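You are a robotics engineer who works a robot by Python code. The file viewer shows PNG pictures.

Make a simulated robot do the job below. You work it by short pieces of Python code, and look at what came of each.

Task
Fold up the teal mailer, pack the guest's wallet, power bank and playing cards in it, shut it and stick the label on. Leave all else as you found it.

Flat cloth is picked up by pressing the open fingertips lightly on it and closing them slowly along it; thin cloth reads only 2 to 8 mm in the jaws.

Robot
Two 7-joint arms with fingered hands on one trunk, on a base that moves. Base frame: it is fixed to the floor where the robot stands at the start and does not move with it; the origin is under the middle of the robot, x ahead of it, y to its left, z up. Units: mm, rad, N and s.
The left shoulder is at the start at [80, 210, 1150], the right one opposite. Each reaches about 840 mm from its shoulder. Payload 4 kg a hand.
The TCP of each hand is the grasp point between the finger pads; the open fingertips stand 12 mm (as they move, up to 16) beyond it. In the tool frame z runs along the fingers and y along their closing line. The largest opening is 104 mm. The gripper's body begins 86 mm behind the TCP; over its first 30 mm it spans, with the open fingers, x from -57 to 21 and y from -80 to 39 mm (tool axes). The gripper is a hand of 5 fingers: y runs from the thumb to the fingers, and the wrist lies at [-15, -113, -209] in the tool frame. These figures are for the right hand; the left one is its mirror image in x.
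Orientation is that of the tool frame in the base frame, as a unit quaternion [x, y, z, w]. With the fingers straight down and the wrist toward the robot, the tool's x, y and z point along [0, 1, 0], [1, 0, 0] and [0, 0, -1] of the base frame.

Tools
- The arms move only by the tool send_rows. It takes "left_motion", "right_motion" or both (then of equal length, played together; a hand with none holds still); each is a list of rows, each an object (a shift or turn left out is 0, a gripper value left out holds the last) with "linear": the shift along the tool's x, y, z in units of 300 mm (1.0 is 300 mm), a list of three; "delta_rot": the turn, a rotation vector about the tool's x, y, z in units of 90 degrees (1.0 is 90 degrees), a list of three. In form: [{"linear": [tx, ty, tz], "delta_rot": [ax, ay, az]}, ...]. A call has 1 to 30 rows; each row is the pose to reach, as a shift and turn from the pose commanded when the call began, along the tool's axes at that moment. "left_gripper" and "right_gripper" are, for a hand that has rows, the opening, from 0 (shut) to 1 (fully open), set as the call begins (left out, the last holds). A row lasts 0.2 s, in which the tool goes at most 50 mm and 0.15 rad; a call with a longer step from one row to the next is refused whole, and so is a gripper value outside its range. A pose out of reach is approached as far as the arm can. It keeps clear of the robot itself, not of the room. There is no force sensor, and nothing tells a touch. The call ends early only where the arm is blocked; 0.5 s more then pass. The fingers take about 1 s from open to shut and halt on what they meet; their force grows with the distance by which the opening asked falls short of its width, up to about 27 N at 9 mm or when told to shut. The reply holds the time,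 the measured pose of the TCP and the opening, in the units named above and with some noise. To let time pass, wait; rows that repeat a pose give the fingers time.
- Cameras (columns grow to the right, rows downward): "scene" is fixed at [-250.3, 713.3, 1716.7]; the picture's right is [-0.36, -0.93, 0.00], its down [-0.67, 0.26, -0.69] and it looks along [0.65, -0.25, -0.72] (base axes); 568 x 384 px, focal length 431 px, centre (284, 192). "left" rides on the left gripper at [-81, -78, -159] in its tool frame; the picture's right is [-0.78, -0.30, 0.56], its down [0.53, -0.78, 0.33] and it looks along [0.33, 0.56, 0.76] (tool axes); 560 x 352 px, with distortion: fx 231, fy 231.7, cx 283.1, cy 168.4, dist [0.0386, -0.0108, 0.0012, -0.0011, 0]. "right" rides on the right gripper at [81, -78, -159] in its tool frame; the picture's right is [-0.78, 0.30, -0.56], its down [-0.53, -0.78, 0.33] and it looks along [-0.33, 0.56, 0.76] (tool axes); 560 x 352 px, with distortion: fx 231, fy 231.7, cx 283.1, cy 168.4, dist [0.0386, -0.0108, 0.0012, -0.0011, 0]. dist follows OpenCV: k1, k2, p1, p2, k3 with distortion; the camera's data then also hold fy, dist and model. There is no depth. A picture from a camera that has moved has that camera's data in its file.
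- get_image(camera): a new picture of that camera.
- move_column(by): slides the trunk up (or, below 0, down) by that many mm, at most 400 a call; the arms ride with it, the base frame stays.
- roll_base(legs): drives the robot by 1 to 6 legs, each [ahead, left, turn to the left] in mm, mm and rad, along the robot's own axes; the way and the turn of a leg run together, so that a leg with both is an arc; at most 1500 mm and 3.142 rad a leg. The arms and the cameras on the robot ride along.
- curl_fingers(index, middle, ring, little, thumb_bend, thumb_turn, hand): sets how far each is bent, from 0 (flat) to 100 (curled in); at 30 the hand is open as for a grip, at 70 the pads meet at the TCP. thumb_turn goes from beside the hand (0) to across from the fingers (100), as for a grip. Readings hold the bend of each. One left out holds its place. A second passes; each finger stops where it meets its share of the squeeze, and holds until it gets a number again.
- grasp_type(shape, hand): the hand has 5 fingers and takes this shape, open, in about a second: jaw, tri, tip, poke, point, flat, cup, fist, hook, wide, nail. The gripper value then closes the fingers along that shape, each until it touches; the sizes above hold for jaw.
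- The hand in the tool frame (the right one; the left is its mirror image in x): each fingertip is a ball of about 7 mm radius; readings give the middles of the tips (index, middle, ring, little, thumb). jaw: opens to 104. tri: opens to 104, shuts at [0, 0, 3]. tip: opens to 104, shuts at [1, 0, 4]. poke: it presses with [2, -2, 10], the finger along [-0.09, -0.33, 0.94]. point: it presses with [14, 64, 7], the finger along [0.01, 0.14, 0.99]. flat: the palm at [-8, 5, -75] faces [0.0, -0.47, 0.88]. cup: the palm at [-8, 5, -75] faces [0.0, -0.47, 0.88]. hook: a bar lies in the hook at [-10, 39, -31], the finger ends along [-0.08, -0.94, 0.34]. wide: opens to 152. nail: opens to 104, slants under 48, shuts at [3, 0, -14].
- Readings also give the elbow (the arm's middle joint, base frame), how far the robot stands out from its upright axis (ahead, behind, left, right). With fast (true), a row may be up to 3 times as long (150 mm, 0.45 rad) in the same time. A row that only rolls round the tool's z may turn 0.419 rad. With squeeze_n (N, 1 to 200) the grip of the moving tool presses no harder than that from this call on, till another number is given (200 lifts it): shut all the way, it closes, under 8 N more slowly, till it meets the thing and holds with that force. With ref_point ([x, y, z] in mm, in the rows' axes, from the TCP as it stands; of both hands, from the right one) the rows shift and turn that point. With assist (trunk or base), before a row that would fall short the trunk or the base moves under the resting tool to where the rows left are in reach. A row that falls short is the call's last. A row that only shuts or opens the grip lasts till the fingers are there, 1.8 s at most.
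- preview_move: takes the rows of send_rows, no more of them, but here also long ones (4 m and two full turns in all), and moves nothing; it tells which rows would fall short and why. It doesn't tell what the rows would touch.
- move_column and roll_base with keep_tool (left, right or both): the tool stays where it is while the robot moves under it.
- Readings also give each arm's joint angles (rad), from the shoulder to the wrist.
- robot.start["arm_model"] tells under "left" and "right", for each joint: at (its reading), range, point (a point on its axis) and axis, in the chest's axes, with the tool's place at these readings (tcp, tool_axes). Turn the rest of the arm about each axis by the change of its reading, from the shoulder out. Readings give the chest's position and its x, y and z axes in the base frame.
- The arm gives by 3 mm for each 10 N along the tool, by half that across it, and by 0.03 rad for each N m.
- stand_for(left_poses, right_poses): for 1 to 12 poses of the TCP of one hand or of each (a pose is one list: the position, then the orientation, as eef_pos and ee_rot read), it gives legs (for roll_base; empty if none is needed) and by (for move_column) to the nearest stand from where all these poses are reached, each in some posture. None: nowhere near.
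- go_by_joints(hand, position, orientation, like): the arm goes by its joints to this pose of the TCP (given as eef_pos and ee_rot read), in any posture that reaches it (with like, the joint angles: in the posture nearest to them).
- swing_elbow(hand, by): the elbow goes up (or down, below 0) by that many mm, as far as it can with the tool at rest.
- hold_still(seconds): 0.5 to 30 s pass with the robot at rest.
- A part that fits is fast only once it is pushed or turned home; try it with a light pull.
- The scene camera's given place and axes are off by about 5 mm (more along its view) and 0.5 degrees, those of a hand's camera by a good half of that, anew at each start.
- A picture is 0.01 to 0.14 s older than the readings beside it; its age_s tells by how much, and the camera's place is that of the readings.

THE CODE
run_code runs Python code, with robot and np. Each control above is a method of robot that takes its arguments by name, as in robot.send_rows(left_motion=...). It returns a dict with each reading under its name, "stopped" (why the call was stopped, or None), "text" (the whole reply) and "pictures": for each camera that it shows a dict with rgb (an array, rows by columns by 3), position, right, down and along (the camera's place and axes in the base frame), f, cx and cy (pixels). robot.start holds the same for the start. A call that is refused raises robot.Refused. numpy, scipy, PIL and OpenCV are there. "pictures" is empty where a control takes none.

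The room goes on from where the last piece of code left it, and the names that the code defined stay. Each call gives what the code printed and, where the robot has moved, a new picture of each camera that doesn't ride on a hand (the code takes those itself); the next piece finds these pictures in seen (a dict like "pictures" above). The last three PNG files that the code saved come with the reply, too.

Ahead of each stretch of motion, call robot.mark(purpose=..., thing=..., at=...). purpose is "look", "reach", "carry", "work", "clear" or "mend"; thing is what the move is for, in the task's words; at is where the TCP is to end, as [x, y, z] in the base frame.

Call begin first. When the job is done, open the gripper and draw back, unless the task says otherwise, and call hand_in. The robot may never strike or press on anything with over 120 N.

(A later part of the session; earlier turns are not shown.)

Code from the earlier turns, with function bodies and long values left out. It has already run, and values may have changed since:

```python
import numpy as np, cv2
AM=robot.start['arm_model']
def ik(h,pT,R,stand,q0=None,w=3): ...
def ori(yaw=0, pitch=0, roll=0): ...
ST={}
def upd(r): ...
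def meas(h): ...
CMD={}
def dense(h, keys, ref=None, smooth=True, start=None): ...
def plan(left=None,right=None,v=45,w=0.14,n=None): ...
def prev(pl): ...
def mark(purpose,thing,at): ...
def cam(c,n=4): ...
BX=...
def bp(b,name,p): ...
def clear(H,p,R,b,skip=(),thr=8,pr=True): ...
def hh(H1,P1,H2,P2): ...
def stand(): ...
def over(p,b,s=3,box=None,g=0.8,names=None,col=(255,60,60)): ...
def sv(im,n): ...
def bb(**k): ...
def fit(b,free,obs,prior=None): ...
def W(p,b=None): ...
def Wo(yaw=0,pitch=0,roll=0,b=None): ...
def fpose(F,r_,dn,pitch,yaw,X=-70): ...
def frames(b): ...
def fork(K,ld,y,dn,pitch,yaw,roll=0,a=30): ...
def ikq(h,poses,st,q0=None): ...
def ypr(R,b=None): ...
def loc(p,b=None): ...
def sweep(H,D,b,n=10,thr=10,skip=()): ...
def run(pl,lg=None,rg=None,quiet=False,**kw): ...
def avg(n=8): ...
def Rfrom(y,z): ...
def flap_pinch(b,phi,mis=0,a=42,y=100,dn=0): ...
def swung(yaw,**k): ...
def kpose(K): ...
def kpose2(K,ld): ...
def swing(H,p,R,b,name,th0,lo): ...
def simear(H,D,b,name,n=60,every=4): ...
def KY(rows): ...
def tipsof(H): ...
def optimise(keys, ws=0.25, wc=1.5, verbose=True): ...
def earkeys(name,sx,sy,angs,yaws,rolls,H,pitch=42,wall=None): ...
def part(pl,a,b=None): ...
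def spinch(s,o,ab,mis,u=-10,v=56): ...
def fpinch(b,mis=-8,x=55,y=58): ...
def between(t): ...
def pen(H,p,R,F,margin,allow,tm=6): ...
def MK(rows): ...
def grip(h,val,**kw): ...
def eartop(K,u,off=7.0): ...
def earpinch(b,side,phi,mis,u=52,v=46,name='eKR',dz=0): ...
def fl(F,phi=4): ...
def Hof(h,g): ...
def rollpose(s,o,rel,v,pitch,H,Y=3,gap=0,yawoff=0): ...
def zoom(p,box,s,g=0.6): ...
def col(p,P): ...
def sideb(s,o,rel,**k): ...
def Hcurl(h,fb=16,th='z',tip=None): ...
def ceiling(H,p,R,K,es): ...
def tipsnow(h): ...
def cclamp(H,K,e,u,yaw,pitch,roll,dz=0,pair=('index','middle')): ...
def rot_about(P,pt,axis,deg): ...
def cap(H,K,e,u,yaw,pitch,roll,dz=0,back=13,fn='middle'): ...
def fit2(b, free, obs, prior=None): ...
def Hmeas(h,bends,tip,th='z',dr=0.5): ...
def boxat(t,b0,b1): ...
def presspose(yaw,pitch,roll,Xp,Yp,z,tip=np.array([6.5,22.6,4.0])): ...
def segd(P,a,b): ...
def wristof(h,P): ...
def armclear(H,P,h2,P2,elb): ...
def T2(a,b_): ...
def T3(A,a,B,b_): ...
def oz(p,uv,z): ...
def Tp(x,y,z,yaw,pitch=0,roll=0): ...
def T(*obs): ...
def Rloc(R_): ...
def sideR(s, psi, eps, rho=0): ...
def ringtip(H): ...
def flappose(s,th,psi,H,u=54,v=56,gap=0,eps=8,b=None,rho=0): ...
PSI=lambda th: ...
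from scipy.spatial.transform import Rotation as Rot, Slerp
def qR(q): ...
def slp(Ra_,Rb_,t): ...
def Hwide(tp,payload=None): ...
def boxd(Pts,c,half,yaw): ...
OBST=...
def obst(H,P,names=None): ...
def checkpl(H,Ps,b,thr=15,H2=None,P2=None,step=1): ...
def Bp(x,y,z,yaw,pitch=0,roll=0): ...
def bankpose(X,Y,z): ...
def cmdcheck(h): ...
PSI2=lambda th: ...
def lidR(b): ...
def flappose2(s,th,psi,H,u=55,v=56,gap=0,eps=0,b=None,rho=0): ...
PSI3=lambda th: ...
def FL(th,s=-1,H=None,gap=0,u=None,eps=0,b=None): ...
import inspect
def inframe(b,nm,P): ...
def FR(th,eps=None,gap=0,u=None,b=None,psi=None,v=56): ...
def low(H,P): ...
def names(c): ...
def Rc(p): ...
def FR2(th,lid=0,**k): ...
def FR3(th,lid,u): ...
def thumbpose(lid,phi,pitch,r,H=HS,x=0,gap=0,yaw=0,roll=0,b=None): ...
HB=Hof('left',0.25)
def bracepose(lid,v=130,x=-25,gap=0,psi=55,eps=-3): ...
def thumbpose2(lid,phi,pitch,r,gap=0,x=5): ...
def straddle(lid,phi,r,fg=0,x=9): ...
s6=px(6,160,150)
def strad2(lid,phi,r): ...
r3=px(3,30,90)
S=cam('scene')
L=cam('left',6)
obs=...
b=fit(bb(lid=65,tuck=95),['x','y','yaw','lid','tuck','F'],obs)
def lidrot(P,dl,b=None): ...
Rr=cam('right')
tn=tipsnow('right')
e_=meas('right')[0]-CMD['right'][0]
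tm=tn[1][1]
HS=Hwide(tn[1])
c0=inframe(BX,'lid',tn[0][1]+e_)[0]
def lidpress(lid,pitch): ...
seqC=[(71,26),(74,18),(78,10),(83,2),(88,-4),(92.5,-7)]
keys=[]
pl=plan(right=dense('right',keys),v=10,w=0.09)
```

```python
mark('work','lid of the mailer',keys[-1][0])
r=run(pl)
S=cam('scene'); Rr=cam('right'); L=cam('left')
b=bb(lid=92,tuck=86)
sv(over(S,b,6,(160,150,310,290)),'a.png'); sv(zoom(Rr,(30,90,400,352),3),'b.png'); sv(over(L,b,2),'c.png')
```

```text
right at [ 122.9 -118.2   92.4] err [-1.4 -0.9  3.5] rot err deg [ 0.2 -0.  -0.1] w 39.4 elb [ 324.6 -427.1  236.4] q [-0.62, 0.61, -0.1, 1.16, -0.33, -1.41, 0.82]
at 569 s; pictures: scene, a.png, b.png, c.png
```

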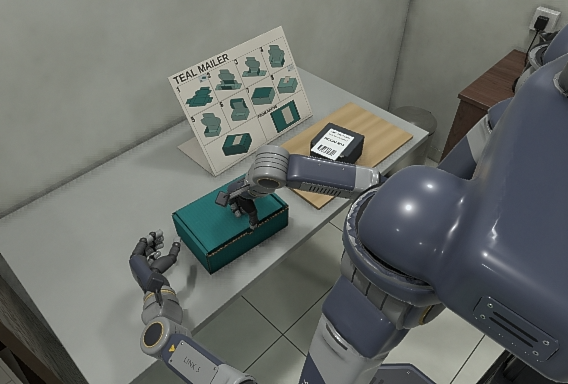

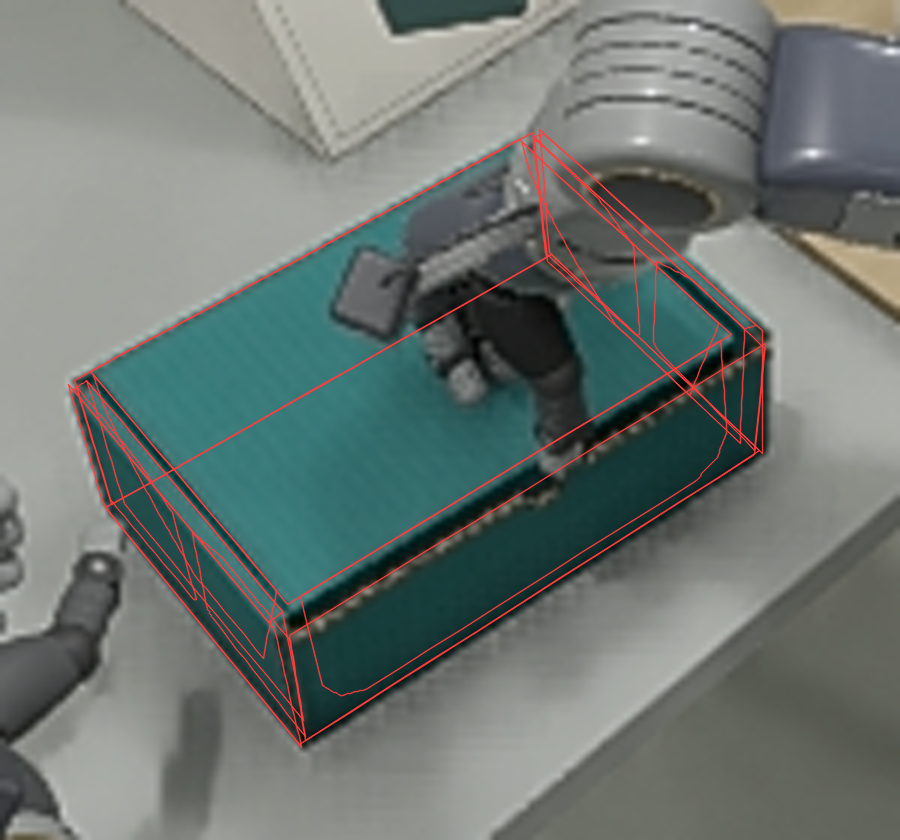

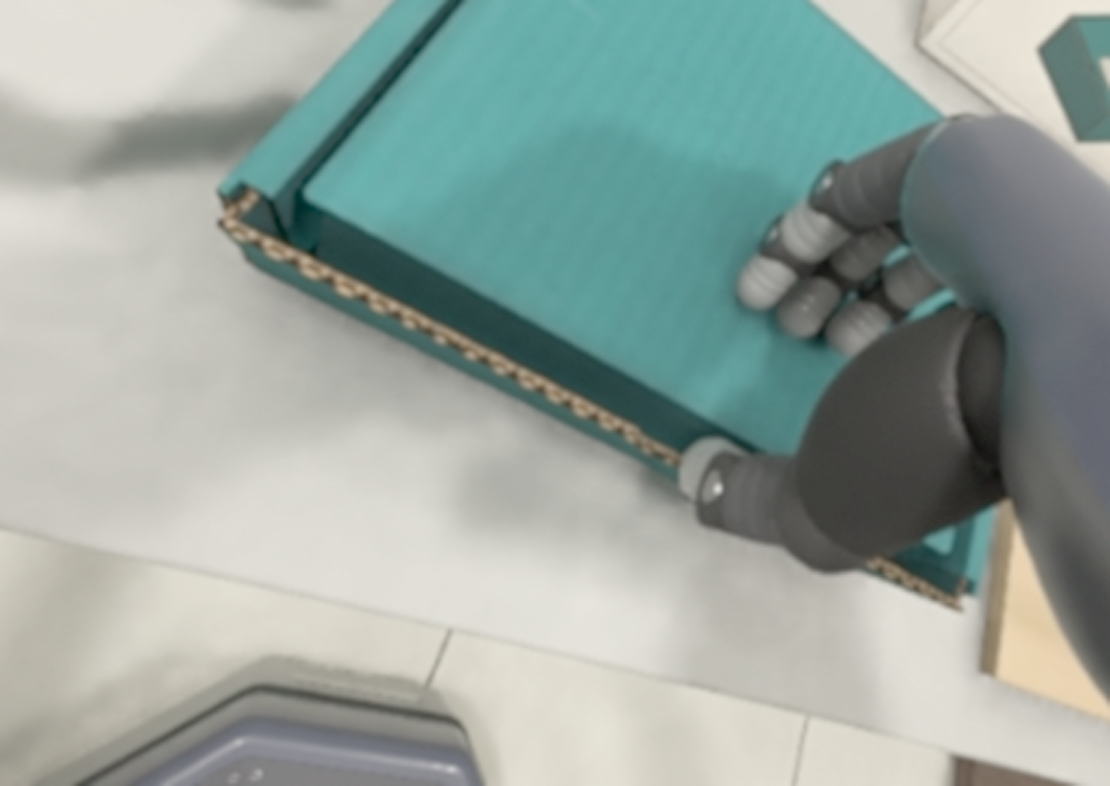

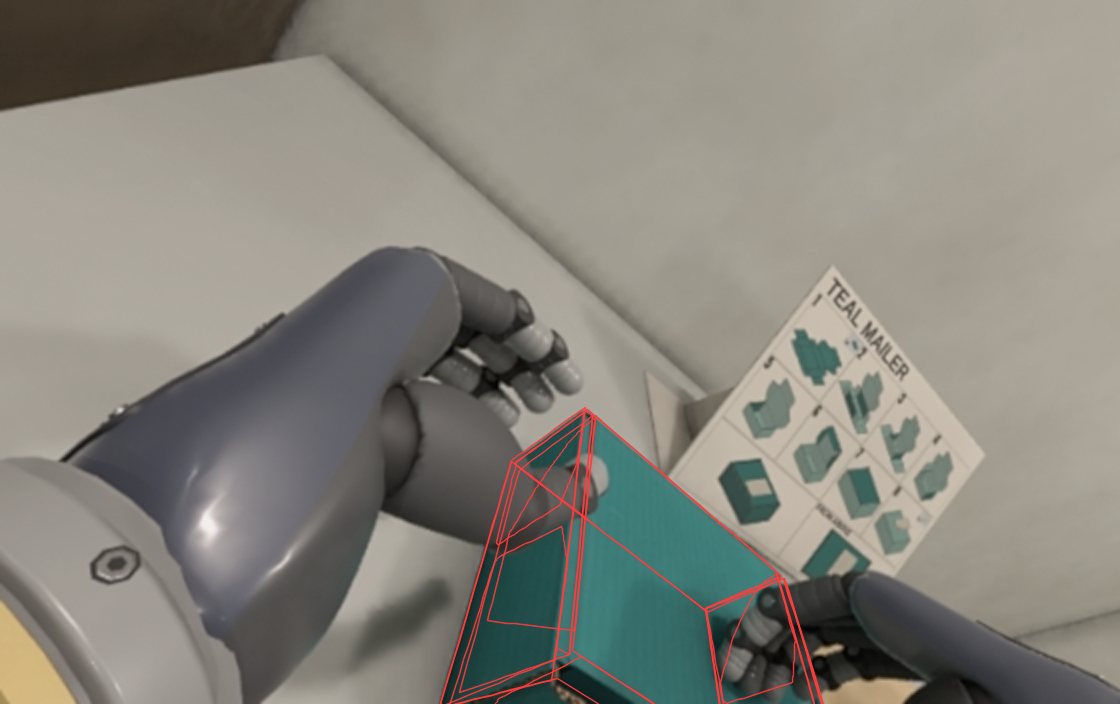

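```python
p0,R0_=CMD['right']
P1=(p0+[0,0,-4.5],R0_)
mark('work','lid of the mailer',P1[0]); r=run({'right':[(p0+[0,0,-2.5],R0_),P1]})
Sp=cam('scene',2); Lp=cam('left',2)
P2=(p0+[12,-10,55],slp(R0_,Wo(0,10,0),1))
mark('clear','lid of the mailer',P2[0]); r=run(plan(right=dense('right',[(p0+[0,0,12],R0_),P2]),v=20))
S=cam('scene'); Rr=cam('right'); L=cam('left')
b=bb(lid=92,tuck=86)
sv(over(S,b,6,(160,150,310,290)),'a.png'); sv(zoom(Rr,(30,90,400,352),3),'b.png'); sv(zoom(L,(200,180,460,352),4),'c.png')
```

```text
right at [ 124.2 -117.6   91.1] err [-0.  -0.3  6.7] rot err deg [ 0.8 -0.1 -0.2] w 38.8 elb [ 320.8 -428.4  236. ] q [-0.62, 0.61, -0.1, 1.16, -0.33, -1.39, 0.83]
right at [ 137.5 -128.7  145.3] err [ 1.2 -1.4  1.4] rot err deg [-0.2 -0.  -0.1] w 40.4 elb [ 346.7 -462.2  214.1] q [-0.64, 0.46, -0.2, 1.46, -0.56, -1.4, 0.9]
at 572 s; pictures: scene, a.png, b.png, c.png
```

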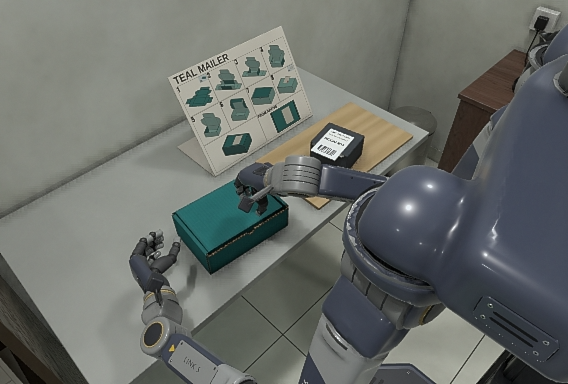

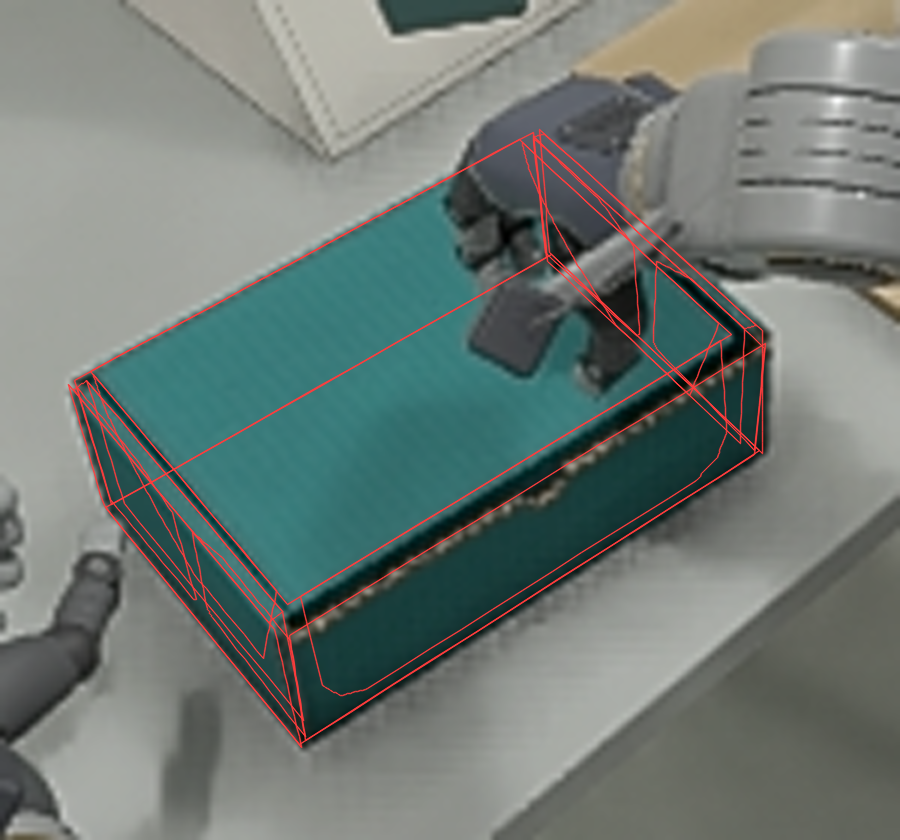

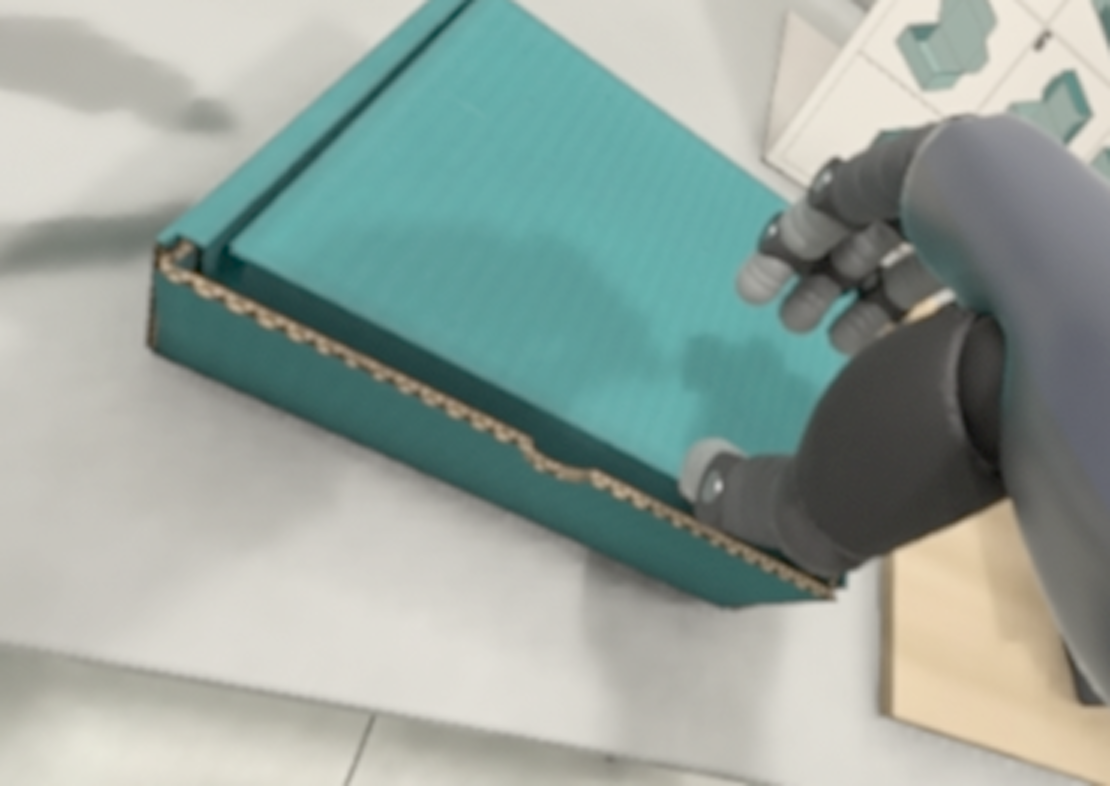

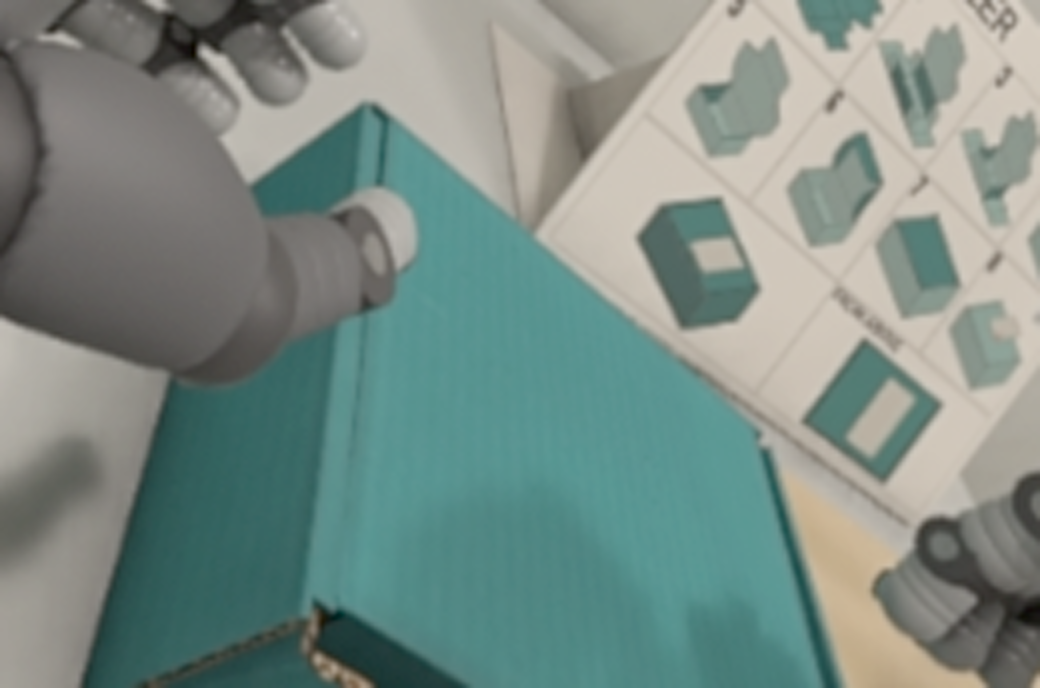

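```python
BX.update(lid=92,tuck=86)
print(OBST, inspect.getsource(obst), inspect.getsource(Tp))
E_=np.array([428.3,-95,84.]); dlab=np.array([np.cos(np.radians(11.3)),np.sin(np.radians(11.3)),0])
HT=Hof('left',0.3)
for yw,pt in [(-58,66),(-62,62),(-55,70)]:
    G=(E_+13*dlab,ori(yw,pt,0)); Gp=(G[0]-45*np.array([-np.sin(np.radians(yw)),np.cos(np.radians(yw)),0]),G[1])
    print(yw,pt,clear(HT,*G,BX,thr=40),obst(HT,G),'| pre',clear(HT,*Gp,BX,thr=40), wristof('left',G).round(0))
    for dz_ in (0,-130): ikq('left',[('G',G)],stand()+[0,0,dz_],np.array([0,0.5,-0.5,1.3,0,0,0]))
print(AM['left']['range'])
sv(zoom(S,(295,110,380,185),12),'a.png')
```

```text
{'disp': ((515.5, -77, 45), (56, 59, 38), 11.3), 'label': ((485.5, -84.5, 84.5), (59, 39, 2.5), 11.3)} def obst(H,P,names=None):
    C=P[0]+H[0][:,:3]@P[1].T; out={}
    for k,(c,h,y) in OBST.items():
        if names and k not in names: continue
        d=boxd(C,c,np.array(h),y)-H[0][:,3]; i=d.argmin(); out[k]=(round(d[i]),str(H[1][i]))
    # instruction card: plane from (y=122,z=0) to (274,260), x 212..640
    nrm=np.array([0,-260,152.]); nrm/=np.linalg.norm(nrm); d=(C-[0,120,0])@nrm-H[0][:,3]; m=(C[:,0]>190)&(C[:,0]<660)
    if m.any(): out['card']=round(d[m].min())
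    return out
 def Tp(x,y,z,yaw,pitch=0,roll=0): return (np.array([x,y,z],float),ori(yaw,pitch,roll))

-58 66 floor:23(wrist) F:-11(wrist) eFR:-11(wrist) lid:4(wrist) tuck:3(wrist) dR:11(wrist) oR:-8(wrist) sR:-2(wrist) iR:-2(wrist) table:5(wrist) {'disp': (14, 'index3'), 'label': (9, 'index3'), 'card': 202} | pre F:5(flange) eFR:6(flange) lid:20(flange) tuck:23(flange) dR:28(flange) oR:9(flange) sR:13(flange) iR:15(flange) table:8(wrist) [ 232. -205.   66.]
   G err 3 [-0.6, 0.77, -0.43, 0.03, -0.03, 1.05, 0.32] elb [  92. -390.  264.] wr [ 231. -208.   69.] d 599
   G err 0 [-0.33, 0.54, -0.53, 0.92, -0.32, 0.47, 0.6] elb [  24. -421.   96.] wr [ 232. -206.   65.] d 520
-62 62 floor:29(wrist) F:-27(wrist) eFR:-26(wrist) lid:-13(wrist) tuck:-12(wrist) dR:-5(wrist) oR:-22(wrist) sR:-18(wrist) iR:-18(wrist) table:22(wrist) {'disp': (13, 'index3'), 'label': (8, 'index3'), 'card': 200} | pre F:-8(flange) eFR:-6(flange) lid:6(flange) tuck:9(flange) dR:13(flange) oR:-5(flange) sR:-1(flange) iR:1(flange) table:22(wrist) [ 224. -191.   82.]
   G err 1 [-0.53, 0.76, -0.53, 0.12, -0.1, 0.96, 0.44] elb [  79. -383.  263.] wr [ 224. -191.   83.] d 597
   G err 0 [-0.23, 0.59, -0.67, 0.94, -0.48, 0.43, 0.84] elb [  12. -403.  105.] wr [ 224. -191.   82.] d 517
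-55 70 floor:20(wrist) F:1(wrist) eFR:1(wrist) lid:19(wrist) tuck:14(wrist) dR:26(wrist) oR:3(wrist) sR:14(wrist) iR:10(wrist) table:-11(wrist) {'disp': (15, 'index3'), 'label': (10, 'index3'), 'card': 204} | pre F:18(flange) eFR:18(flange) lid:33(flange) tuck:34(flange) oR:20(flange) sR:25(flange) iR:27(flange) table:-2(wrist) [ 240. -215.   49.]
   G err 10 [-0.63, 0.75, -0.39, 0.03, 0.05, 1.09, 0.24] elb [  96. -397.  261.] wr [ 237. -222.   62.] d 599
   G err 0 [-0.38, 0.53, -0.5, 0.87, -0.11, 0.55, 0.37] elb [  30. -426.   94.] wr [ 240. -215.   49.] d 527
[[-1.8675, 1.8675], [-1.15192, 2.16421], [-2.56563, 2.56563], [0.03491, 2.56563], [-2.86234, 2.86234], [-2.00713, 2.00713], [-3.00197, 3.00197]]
at 572 s; pictures: a.png
```

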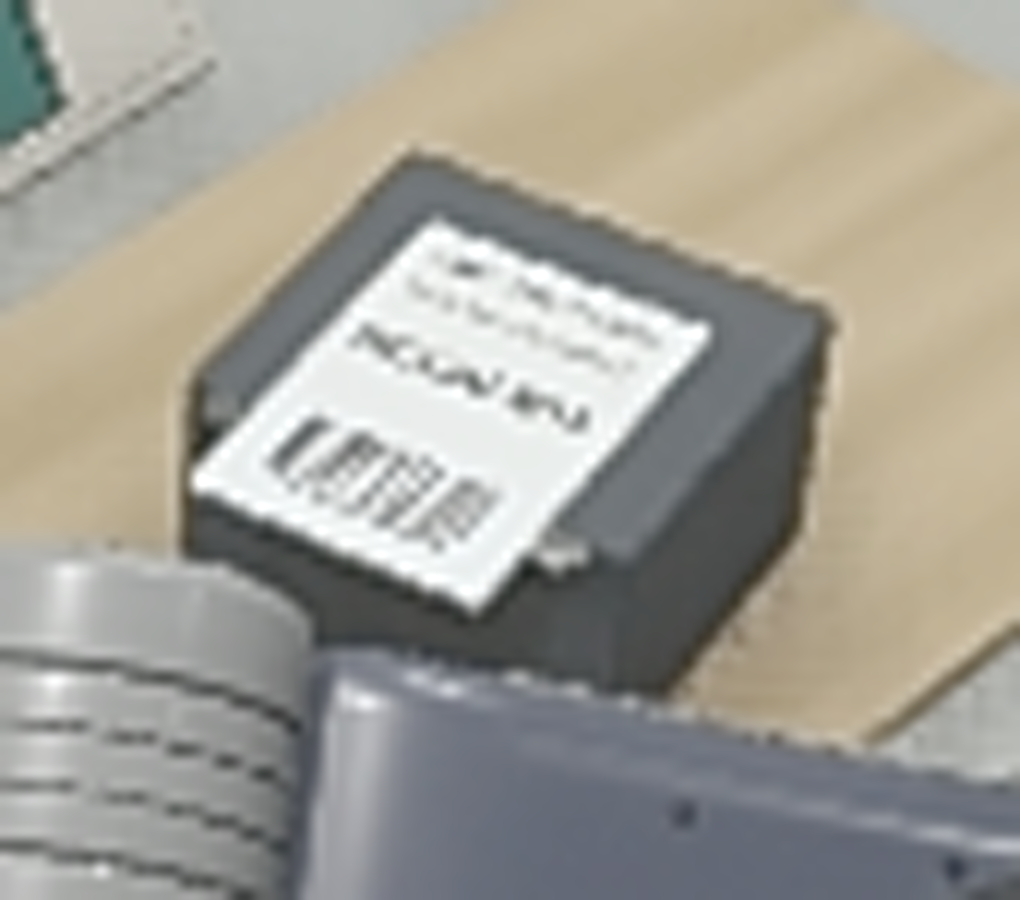

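```python
HTr=Hof('right',0.3); HTc=Hof('right',0.0)
elab=np.array([-dlab[1],dlab[0],0])
def hd(yw): return np.array([-np.sin(np.radians(yw)),np.cos(np.radians(yw)),0])
for yw,pt in [(-45,68),(-38,72),(-30,75),(-22,80)]:
    G=(E_+14*dlab-8*elab,ori(yw,pt,0)); Gp=(G[0]-40*hd(yw),G[1])
    print(yw,pt,clear(HTr,*G,BX,thr=40),obst(HTr,G),'| pre',clear(HTr,*Gp,BX,thr=40), wristof('right',G).round(0))
    Pl=(W([20+8,4.5-58.5+14,98]),Wo(yw+78.7,pt,0)); print('    lay',clear(HTc,*Pl,BX,thr=25),obst(HTc,Pl),wristof('right',Pl).round(0))
    for dz_ in (0,-130): ikq('right',[('G',G),('lay',Pl)],stand()+[0,0,dz_],np.array([-0.6,0.3,-0.2,1.4,-0.8,-0.3,1.0]))
```

```text
-45 68 F:2(camera) eFR:2(camera) lid:17(camera) tuck:19(camera) dR:23(camera) oR:3(camera) sR:8(camera) iR:10(camera) table:29(wrist) {'disp': (14, 'middle3'), 'label': (9, 'index3'), 'card': 217} | pre F:22(camera) eFR:22(camera) lid:36(camera) tuck:34(camera) oR:27(camera) sR:33(camera) iR:31(camera) [ 287. -278.   58.]
    lay F:1(thumb2) lid:-4(thumb2) tuck:-2(thumb2) {'disp': (201, 'wrist'), 'label': (182, 'wrist'), 'card': 244} [ 267. -307.   72.]
   G err 0 [-0.06, 0.2, -0.5, 0.85, -1.83, -1.47, 2.17] elb [ 416. -512.  195.] wr [ 287. -278.   57.] d 531
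   lay err 0 [0.42, 0.53, -1.86, 0.99, -1.84, -1.05, 2.61] elb [ 491. -420.  237.] wr [ 267. -307.   71.] d 509
   G err 0 [0.08, 0.09, -0.55, 1.41, -1.82, -1.28, 1.74] elb [ 420. -547.   62.] wr [ 287. -278.   57.] d 431
   lay err 0 [0.73, 0.54, -1.83, 1.51, -1.7, -0.71, 2.21] elb [ 529. -450.  108.] wr [ 267. -307.   71.] d 409
-38 72 F:27(camera) eFR:27(camera) oR:28(camera) sR:37(camera) iR:36(camera) table:30(camera) {'disp': (14, 'thumb3'), 'label': (10, 'index3'), 'card': 216} | pre table:33(camera) [ 312. -293.   41.]
    lay F:-1(thumb2) eFR:22(palm) lid:-5(thumb2) tuck:-3(thumb2) oR:20(palm) sR:23(palm) iR:23(palm) {'disp': (172, 'wrist'), 'label': (154, 'wrist'), 'card': 239} [ 289. -289.   55.]
   G err 0 [0.36, 0.2, -1.0, 0.84, -1.86, -1.46, 2.27] elb [ 442. -516.  196.] wr [ 311. -294.   41.] d 531
   lay err 0 [0.37, 0.61, -1.94, 0.88, -1.89, -1.15, 2.82] elb [ 490. -398.  250.] wr [ 289. -289.   55.] d 527
   G err 0 [-0.09, 0.0, -0.27, 1.43, -2.02, -1.11, 1.91] elb [ 416. -575.   62.] wr [ 311. -294.   41.] d 427
   lay err 0 [0.67, 0.73, -1.95, 1.44, -1.77, -0.84, 2.49] elb [ 551. -408.  143.] wr [ 289. -289.   55.] d 425
-30 75 table:21(camera) {'disp': (13, 'thumb3'), 'label': (11, 'index3'), 'card': 215} | pre table:39(camera) [ 341. -308.   29.]
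    lay F:-3(thumb2) eFR:13(palm) lid:-7(thumb2) tuck:-5(thumb2) dR:22(thenar) oR:11(palm) sR:14(palm) iR:14(palm) table:10(wrist) {'disp': (140, 'wrist'), 'label': (124, 'wrist'), 'card': 234} [ 312. -265.   43.]
   G err 0 [0.73, 0.22, -1.42, 0.85, -1.92, -1.43, 2.39] elb [ 466. -522.  199.] wr [ 341. -308.   29.] d 530
   lay err 0 [0.25, 0.73, -2.15, 0.75, -1.76, -1.32, 3.0] elb [ 477. -358.  276.] wr [ 312. -265.   43.] d 544
   G err 0 [-0.9, -0.09, 0.57, 1.45, -2.13, -1.01, 2.09] elb [ 436. -591.   65.] wr [ 341. -308.   29.] d 422
   lay err 42 [-1.87, -0.21, 1.2, 1.54, -2.81, -0.44, 3.0] elb [ 481. -554.   70.] wr [ 295. -318.   57.] d 404
-22 80 table:17(camera) {'disp': (12, 'thumb3'), 'label': (10, 'thenar'), 'card': 214} | pre  [ 373. -315.    9.]
    lay F:-8(thenar) eFR:1(thenar) lid:-9(thumb2) tuck:-9(thumb2) dR:9(thenar) oR:2(palm) sR:2(thenar) iR:2(thenar) table:-24(wrist) {'disp': (110, 'wrist'), 'label': (99, 'wrist'), 'card': 228} [ 328. -237.   23.]
   G err 0 [0.83, 0.29, -1.62, 0.77, -1.96, -1.48, 2.56] elb [ 488. -511.  205.] wr [ 373. -315.    9.] d 542
   lay err 26 [0.17, 0.82, -2.36, 0.74, -1.58, -1.44, 3.0] elb [ 463. -334.  298.] wr [ 319. -261.   44.] d 545
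   G err 0 [-1.2, -0.18, 0.86, 1.42, -2.25, -1.0, 2.32] elb [ 466. -594.   69.] wr [ 373. -315.    9.] d 430
   lay err 67 [-1.87, -0.28, 1.14, 1.53, -2.74, -0.53, 3.0] elb [ 502. -547.   76.] wr [ 303. -322.   50.] d 404
at 572 s; pictures: none, as the robot has not moved
```

```python
def labR(head,tau,delta):
    # label runs along heading 'head'; pinch plane tilted down by tau; hand turned by delta about the closing axis (+ = fingers to the left)
    R_=ori(head,90-tau,0); return Rot.from_rotvec(R_[:,1]*np.radians(delta)).as_matrix()@R_
def mincl(H,P):
    c=clear(H,P[0],P[1],BX,pr=False); k=min(c,key=lambda k:c[k][0]); return f'{k}:{c[k][0]:.0f}({c[k][1]})'
def mincl2(H,P,skipn=('thumb3','thumb2','index3','middle3','ring3','little3')):
    m=~np.isin(H[1],skipn); return mincl((H[0][m],H[1][m]),P)
for h in ('right','left'):
  Ho,Hc_=Hof(h,0.3),Hof(h,0.0)
  for tau,de in ([(30,38),(35,35),(40,30),(45,25),(45,35),(50,20)] if h=='right' else [(35,25),(40,20),(45,10),(45,0),(50,0),(40,30)]):
    G=(E_+13*dlab,labR(-78.7,tau,de)); Gp=(G[0]-35*dlab,G[1]); Pl=(W([20,4.5-58.5+13,99]),labR(BX['yaw'],tau,de))
    q1,e1,p1=ik(h,*G,stand(),np.array([0,0.4,-0.5,1.2,-1.3 if h=='right' else 0,-1.0 if h=='right' else 0.3,1.5 if h=='right' else 0.5])); q2,e2,p2=ik(h,*Pl,stand(),q1)
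    print(h,tau,de,mincl(Ho,G),mincl(Ho,Gp),'lay',mincl2(Hc_,Pl),'|',round(e1),q1.round(1).tolist(),round(e2),q2.round(1).tolist())
Lz=cam('left',8); sv(zoom(Lz,(380,215,480,310),11),'a.png'); sv(zoom(cam('scene',8),(255,60,310,135),14),'b.png')
```

```text
right 30 38 oR:7(camera) F:6(camera) lay F:11(thenar) | 0 [-0.2, 0.2, -0.3, 0.8, -1.8, -1.5, 2.5] 0 [0.4, 0.5, -1.8, 1.0, -1.8, -1.0, 2.8]
right 35 35 oR:19(camera) F:18(camera) lay F:16(thenar) | 0 [-0.4, 0.2, -0.1, 0.9, -1.8, -1.4, 2.4] 0 [0.5, 0.5, -1.7, 1.1, -1.7, -0.9, 2.7]
right 40 30 sR:36(camera) sR:35(camera) lay lid:21(ring2) | 0 [-0.6, 0.3, 0.3, 1.0, -1.7, -1.4, 2.3] 0 [0.5, 0.3, -1.6, 1.2, -1.7, -0.7, 2.4]
right 45 25 F:37(wrist) F:38(wrist) lay lid:22(ring2) | 0 [-0.8, 0.3, 0.5, 1.0, -1.7, -1.4, 2.2] 0 [0.3, 0.2, -1.1, 1.3, -1.6, -0.6, 2.1]
right 45 35 oR:55(camera) sR:52(camera) lay lid:18(little2) | 0 [-0.6, 0.2, 0.2, 1.1, -1.7, -1.3, 2.3] 0 [0.6, 0.3, -1.6, 1.3, -1.6, -0.6, 2.5]
right 50 20 F:41(wrist) F:42(wrist) lay lid:23(ring2) | 0 [-0.8, 0.4, 0.6, 1.0, -1.6, -1.3, 2.0] 0 [-0.4, 0.1, -0.4, 1.3, -1.4, -0.6, 1.8]
left 35 25 F:-3(wrist) F:5(wrist) lay F:20(thenar) | 0 [-0.5, 0.6, -0.5, 0.5, -0.1, 0.7, 0.2] 0 [-0.6, 0.1, -0.1, 1.2, 1.3, 1.0, -1.4]
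left 40 20 F:-2(wrist) F:5(wrist) lay F:26(thenar) | 0 [-0.4, 0.6, -0.6, 0.5, -0.4, 0.6, 0.5] 0 [-0.5, 0.0, -0.2, 1.3, 1.4, 0.9, -1.5]
left 45 10 sR:8(wrist) F:11(wrist) lay lid:28(index2) | 0 [-0.3, 0.7, -0.7, 0.5, -0.7, 0.6, 0.9] 0 [0.4, -0.1, -0.9, 1.5, 1.5, 0.5, -1.6]
left 45 0 sR:9(wrist) lid:11(wrist) lay lid:29(index2) | 0 [-0.4, 0.9, -0.7, 0.2, -0.6, 0.9, 1.0] 0 [0.7, -0.2, -1.0, 1.5, 1.1, 0.1, -1.3]
left 50 0 sR:28(wrist) lid:31(wrist) lay lid:28(index2) | 0 [-0.4, 0.9, -0.8, 0.3, -0.7, 0.8, 1.1] 0 [0.3, -0.1, -0.6, 1.6, -1.1, -0.3, 1.1]
left 40 30 F:19(wrist) F:24(wrist) lay F:22(thenar) | 0 [-0.5, 0.6, -0.5, 0.6, -0.1, 0.5, 0.0] 0 [-0.7, 0.1, -0.0, 1.2, 1.4, 1.1, -1.6]
at 572 s; pictures: a.png, b.png
```

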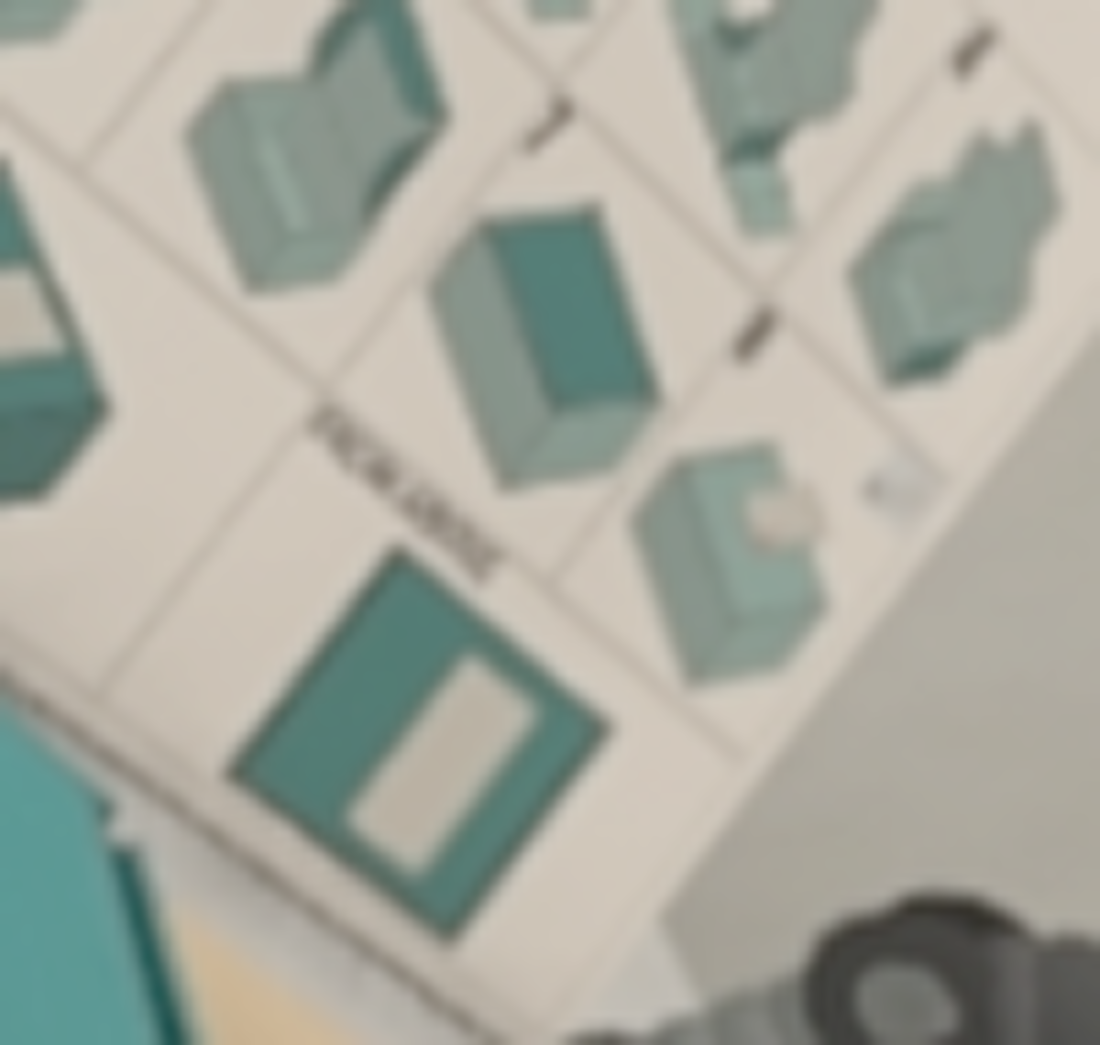

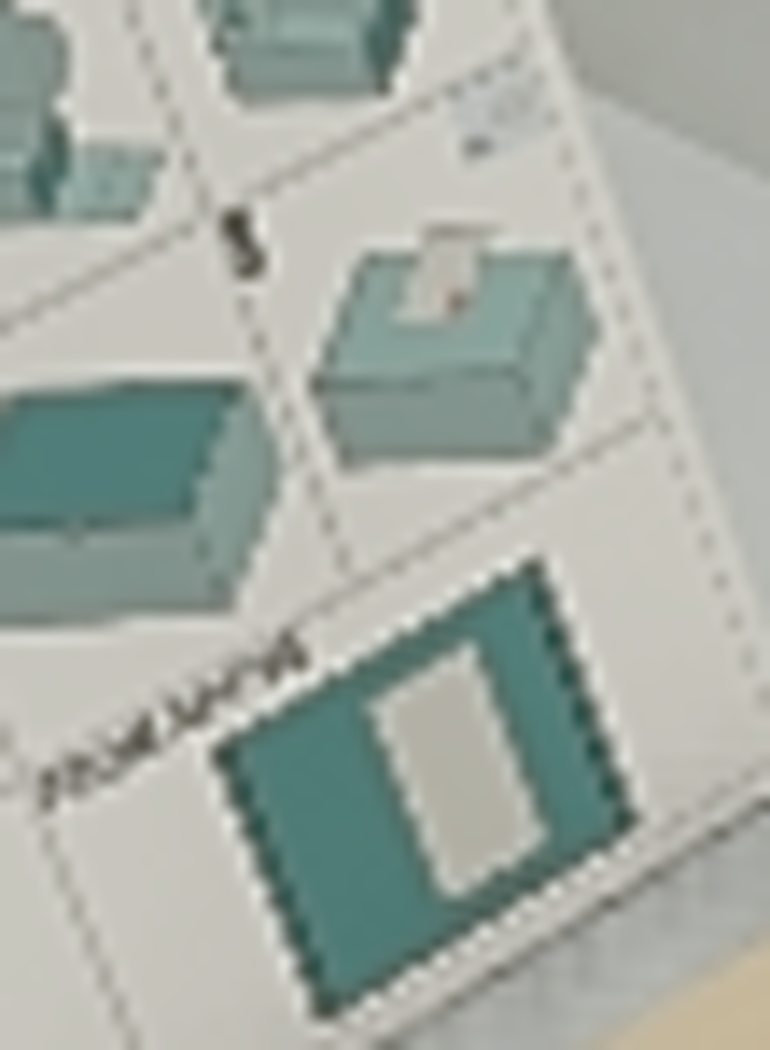

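```python
TAU,DE=37,33
RG=labR(-78.7,TAU,DE)
Gpre=(E_-28*dlab+[0,0,6],RG)
Rs=CMD['right']
k1=(np.array([250,-150,190.]),slp(Rs[1],RG,0.4)); k2=(np.array([365,-125,150.]),slp(Rs[1],RG,0.9))
DR=dense('right',[k1,k2,Gpre]); pl=plan(right=DR,v=42)
Hm_=Hof('right',0.5)
for i,P in enumerate(pl['right']): print(i,P[0].round(0),mincl(Hm_,P),obst(Hm_,P),hh(Hm_,P,HB,CMD['left'])[0])
prev(pl)
print(Hm_[0][Hm_[1]=='camera'])
```

```text
0 [ 154. -133.  155.] F:58(thumb3) {'disp': (268, 'little3'), 'label': (235, 'little3'), 'card': 281} 169
1 [ 179. -140.  169.] F:70(thumb3) {'disp': (252, 'little3'), 'label': (220, 'little3'), 'card': 280} 186
2 [ 209. -146.  182.] F:80(thumb3) {'disp': (235, 'little3'), 'label': (204, 'little3'), 'card': 291} 204
3 [ 237. -150.  189.] sR:83(thumb3) {'disp': (218, 'little3'), 'label': (189, 'little3'), 'card': 300} 219
4 [ 264. -150.  189.] oR:83(thumb3) {'disp': (199, 'ring3'), 'label': (170, 'ring3'), 'card': 304} 231
5 [ 289. -147.  185.] oR:85(thumb3) {'disp': (177, 'ring3'), 'label': (150, 'ring3'), 'card': 303} 242
6 [ 314. -142.  178.] oR:89(thumb3) {'disp': (155, 'ring3'), 'label': (130, 'ring3'), 'card': 298} 238
7 [ 337. -135.  167.] oR:95(thumb2) {'disp': (132, 'ring3'), 'label': (108, 'ring3'), 'card': 291} 231
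8 [ 359. -127.  154.] sR:101(thumb2) {'disp': (108, 'ring3'), 'label': (87, 'ring3'), 'card': 276} 225
9 [ 382. -116.  129.] F:79(camera) {'disp': (74, 'ring3'), 'label': (56, 'ring3'), 'card': 251} 225
10 [ 394. -106.  105.] F:49(camera) {'disp': (47, 'ring3'), 'label': (29, 'ring3'), 'card': 229} 226
11 [ 401. -100.   90.] F:31(camera) {'disp': (31, 'ring3'), 'label': (13, 'ring3'), 'card': 216} 228
preview 12 rows: every row is in reach
right fingertips at the last pose, as now bent (base frame): [[547.0, 304.0, 955.0], [539.0, 290.0, 949.0], [530.0, 277.0, 947.0], [514.0, 266.0, 949.0], [524.0, 326.0, 909.0]]
[[  87.  -87. -172.   24.]]
at 572 s; pictures: scene
```

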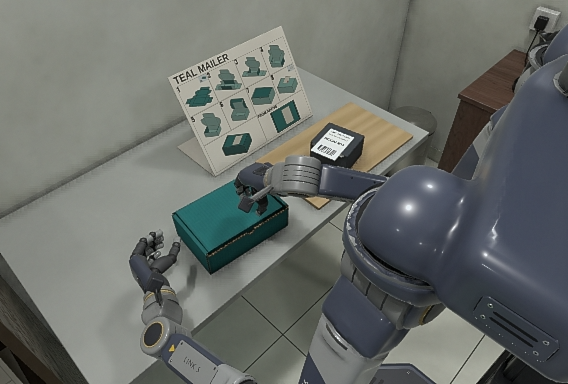

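```python
mark('reach','label',Gpre[0])
r=upd(robot.grasp_type(shape='tri',hand='right')); print(r['stopped'])
r=run(pl,rg=0.22)
S=cam('scene'); Rr=cam('right',6)
tn=tipsnow('right'); print(tn[1].round(1),ST['right_bend'])
sv(zoom(S,(240,100,380,210),8),'a.png'); sv(zoom(Rr,(0,0,560,352),2),'b.png')
```

```text
None
right at [402.5 -99.8  92.8] err [1.6 0.7 2.8] rot err deg [ 0.4 -0.3  0.4] w 23.3 elb [ 390.3 -502.4  199.1] q [-0.45, 0.26, -0.16, 0.93, -1.63, -1.54, 2.31]
[[  9.1  19.1   3. ]
 [ -8.6  19.6   2.3]
 [-25.1  -5.8 -56.6]
 [-36.1  -7.  -63.6]
 [  0.1 -18.2   1.7]] [61.0, 61.0, 95.0, 96.0, 61.0, 100.0]
at 575 s; pictures: scene, a.png, b.png
```

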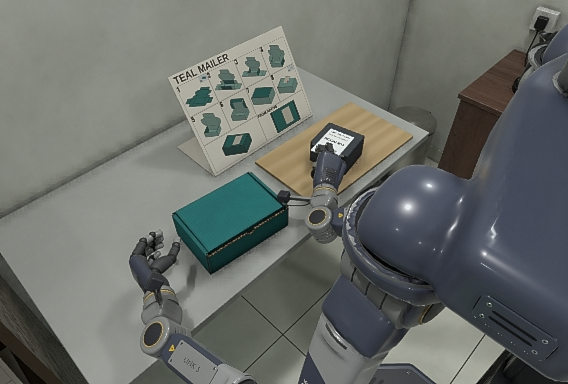

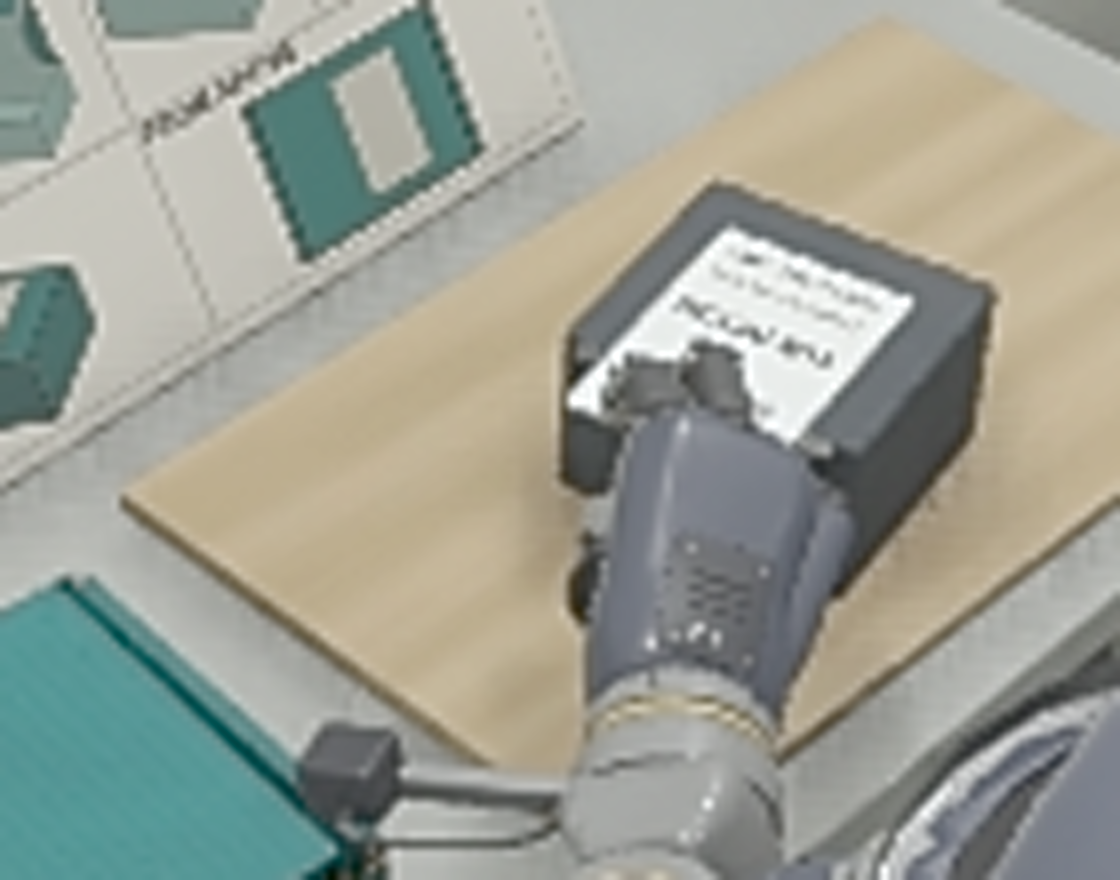

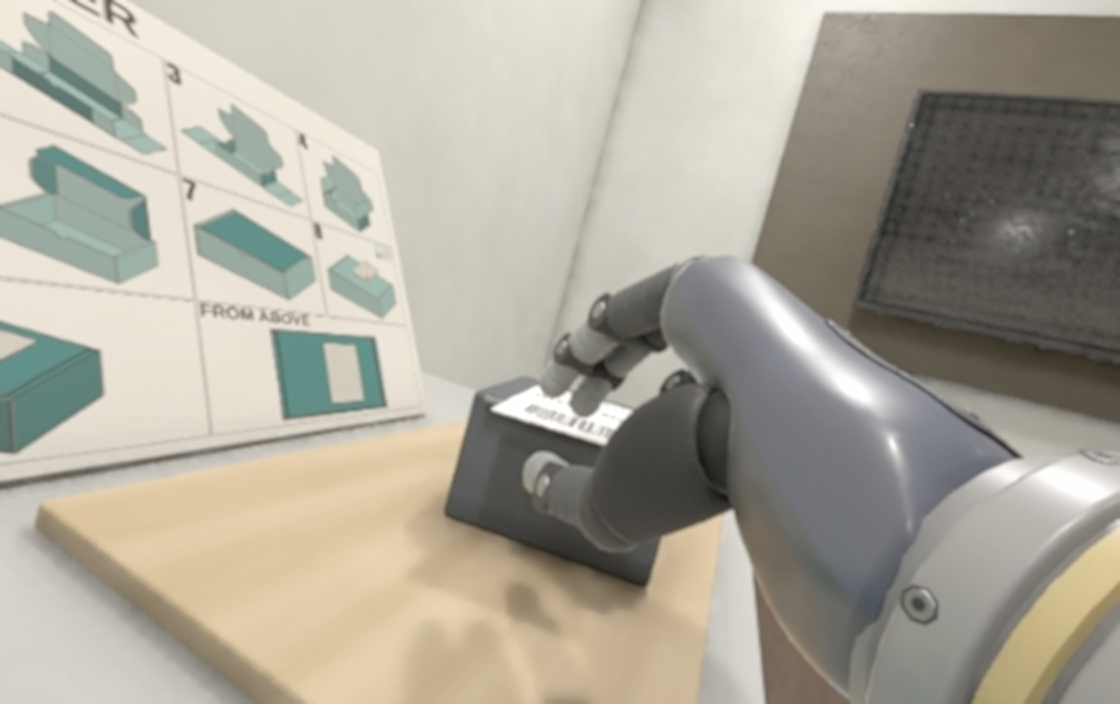

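```python
Rr=cam('right',12)
sv(zoom(Rr,(215,175,335,265),9),'a.png'); sv(zoom(Rr,(125,155,205,220),13),'b.png'); sv(zoom(cam('scene',8),(300,130,350,175),20),'c.png')
```

```text
at 575 s; pictures: a.png, b.png, c.png
```

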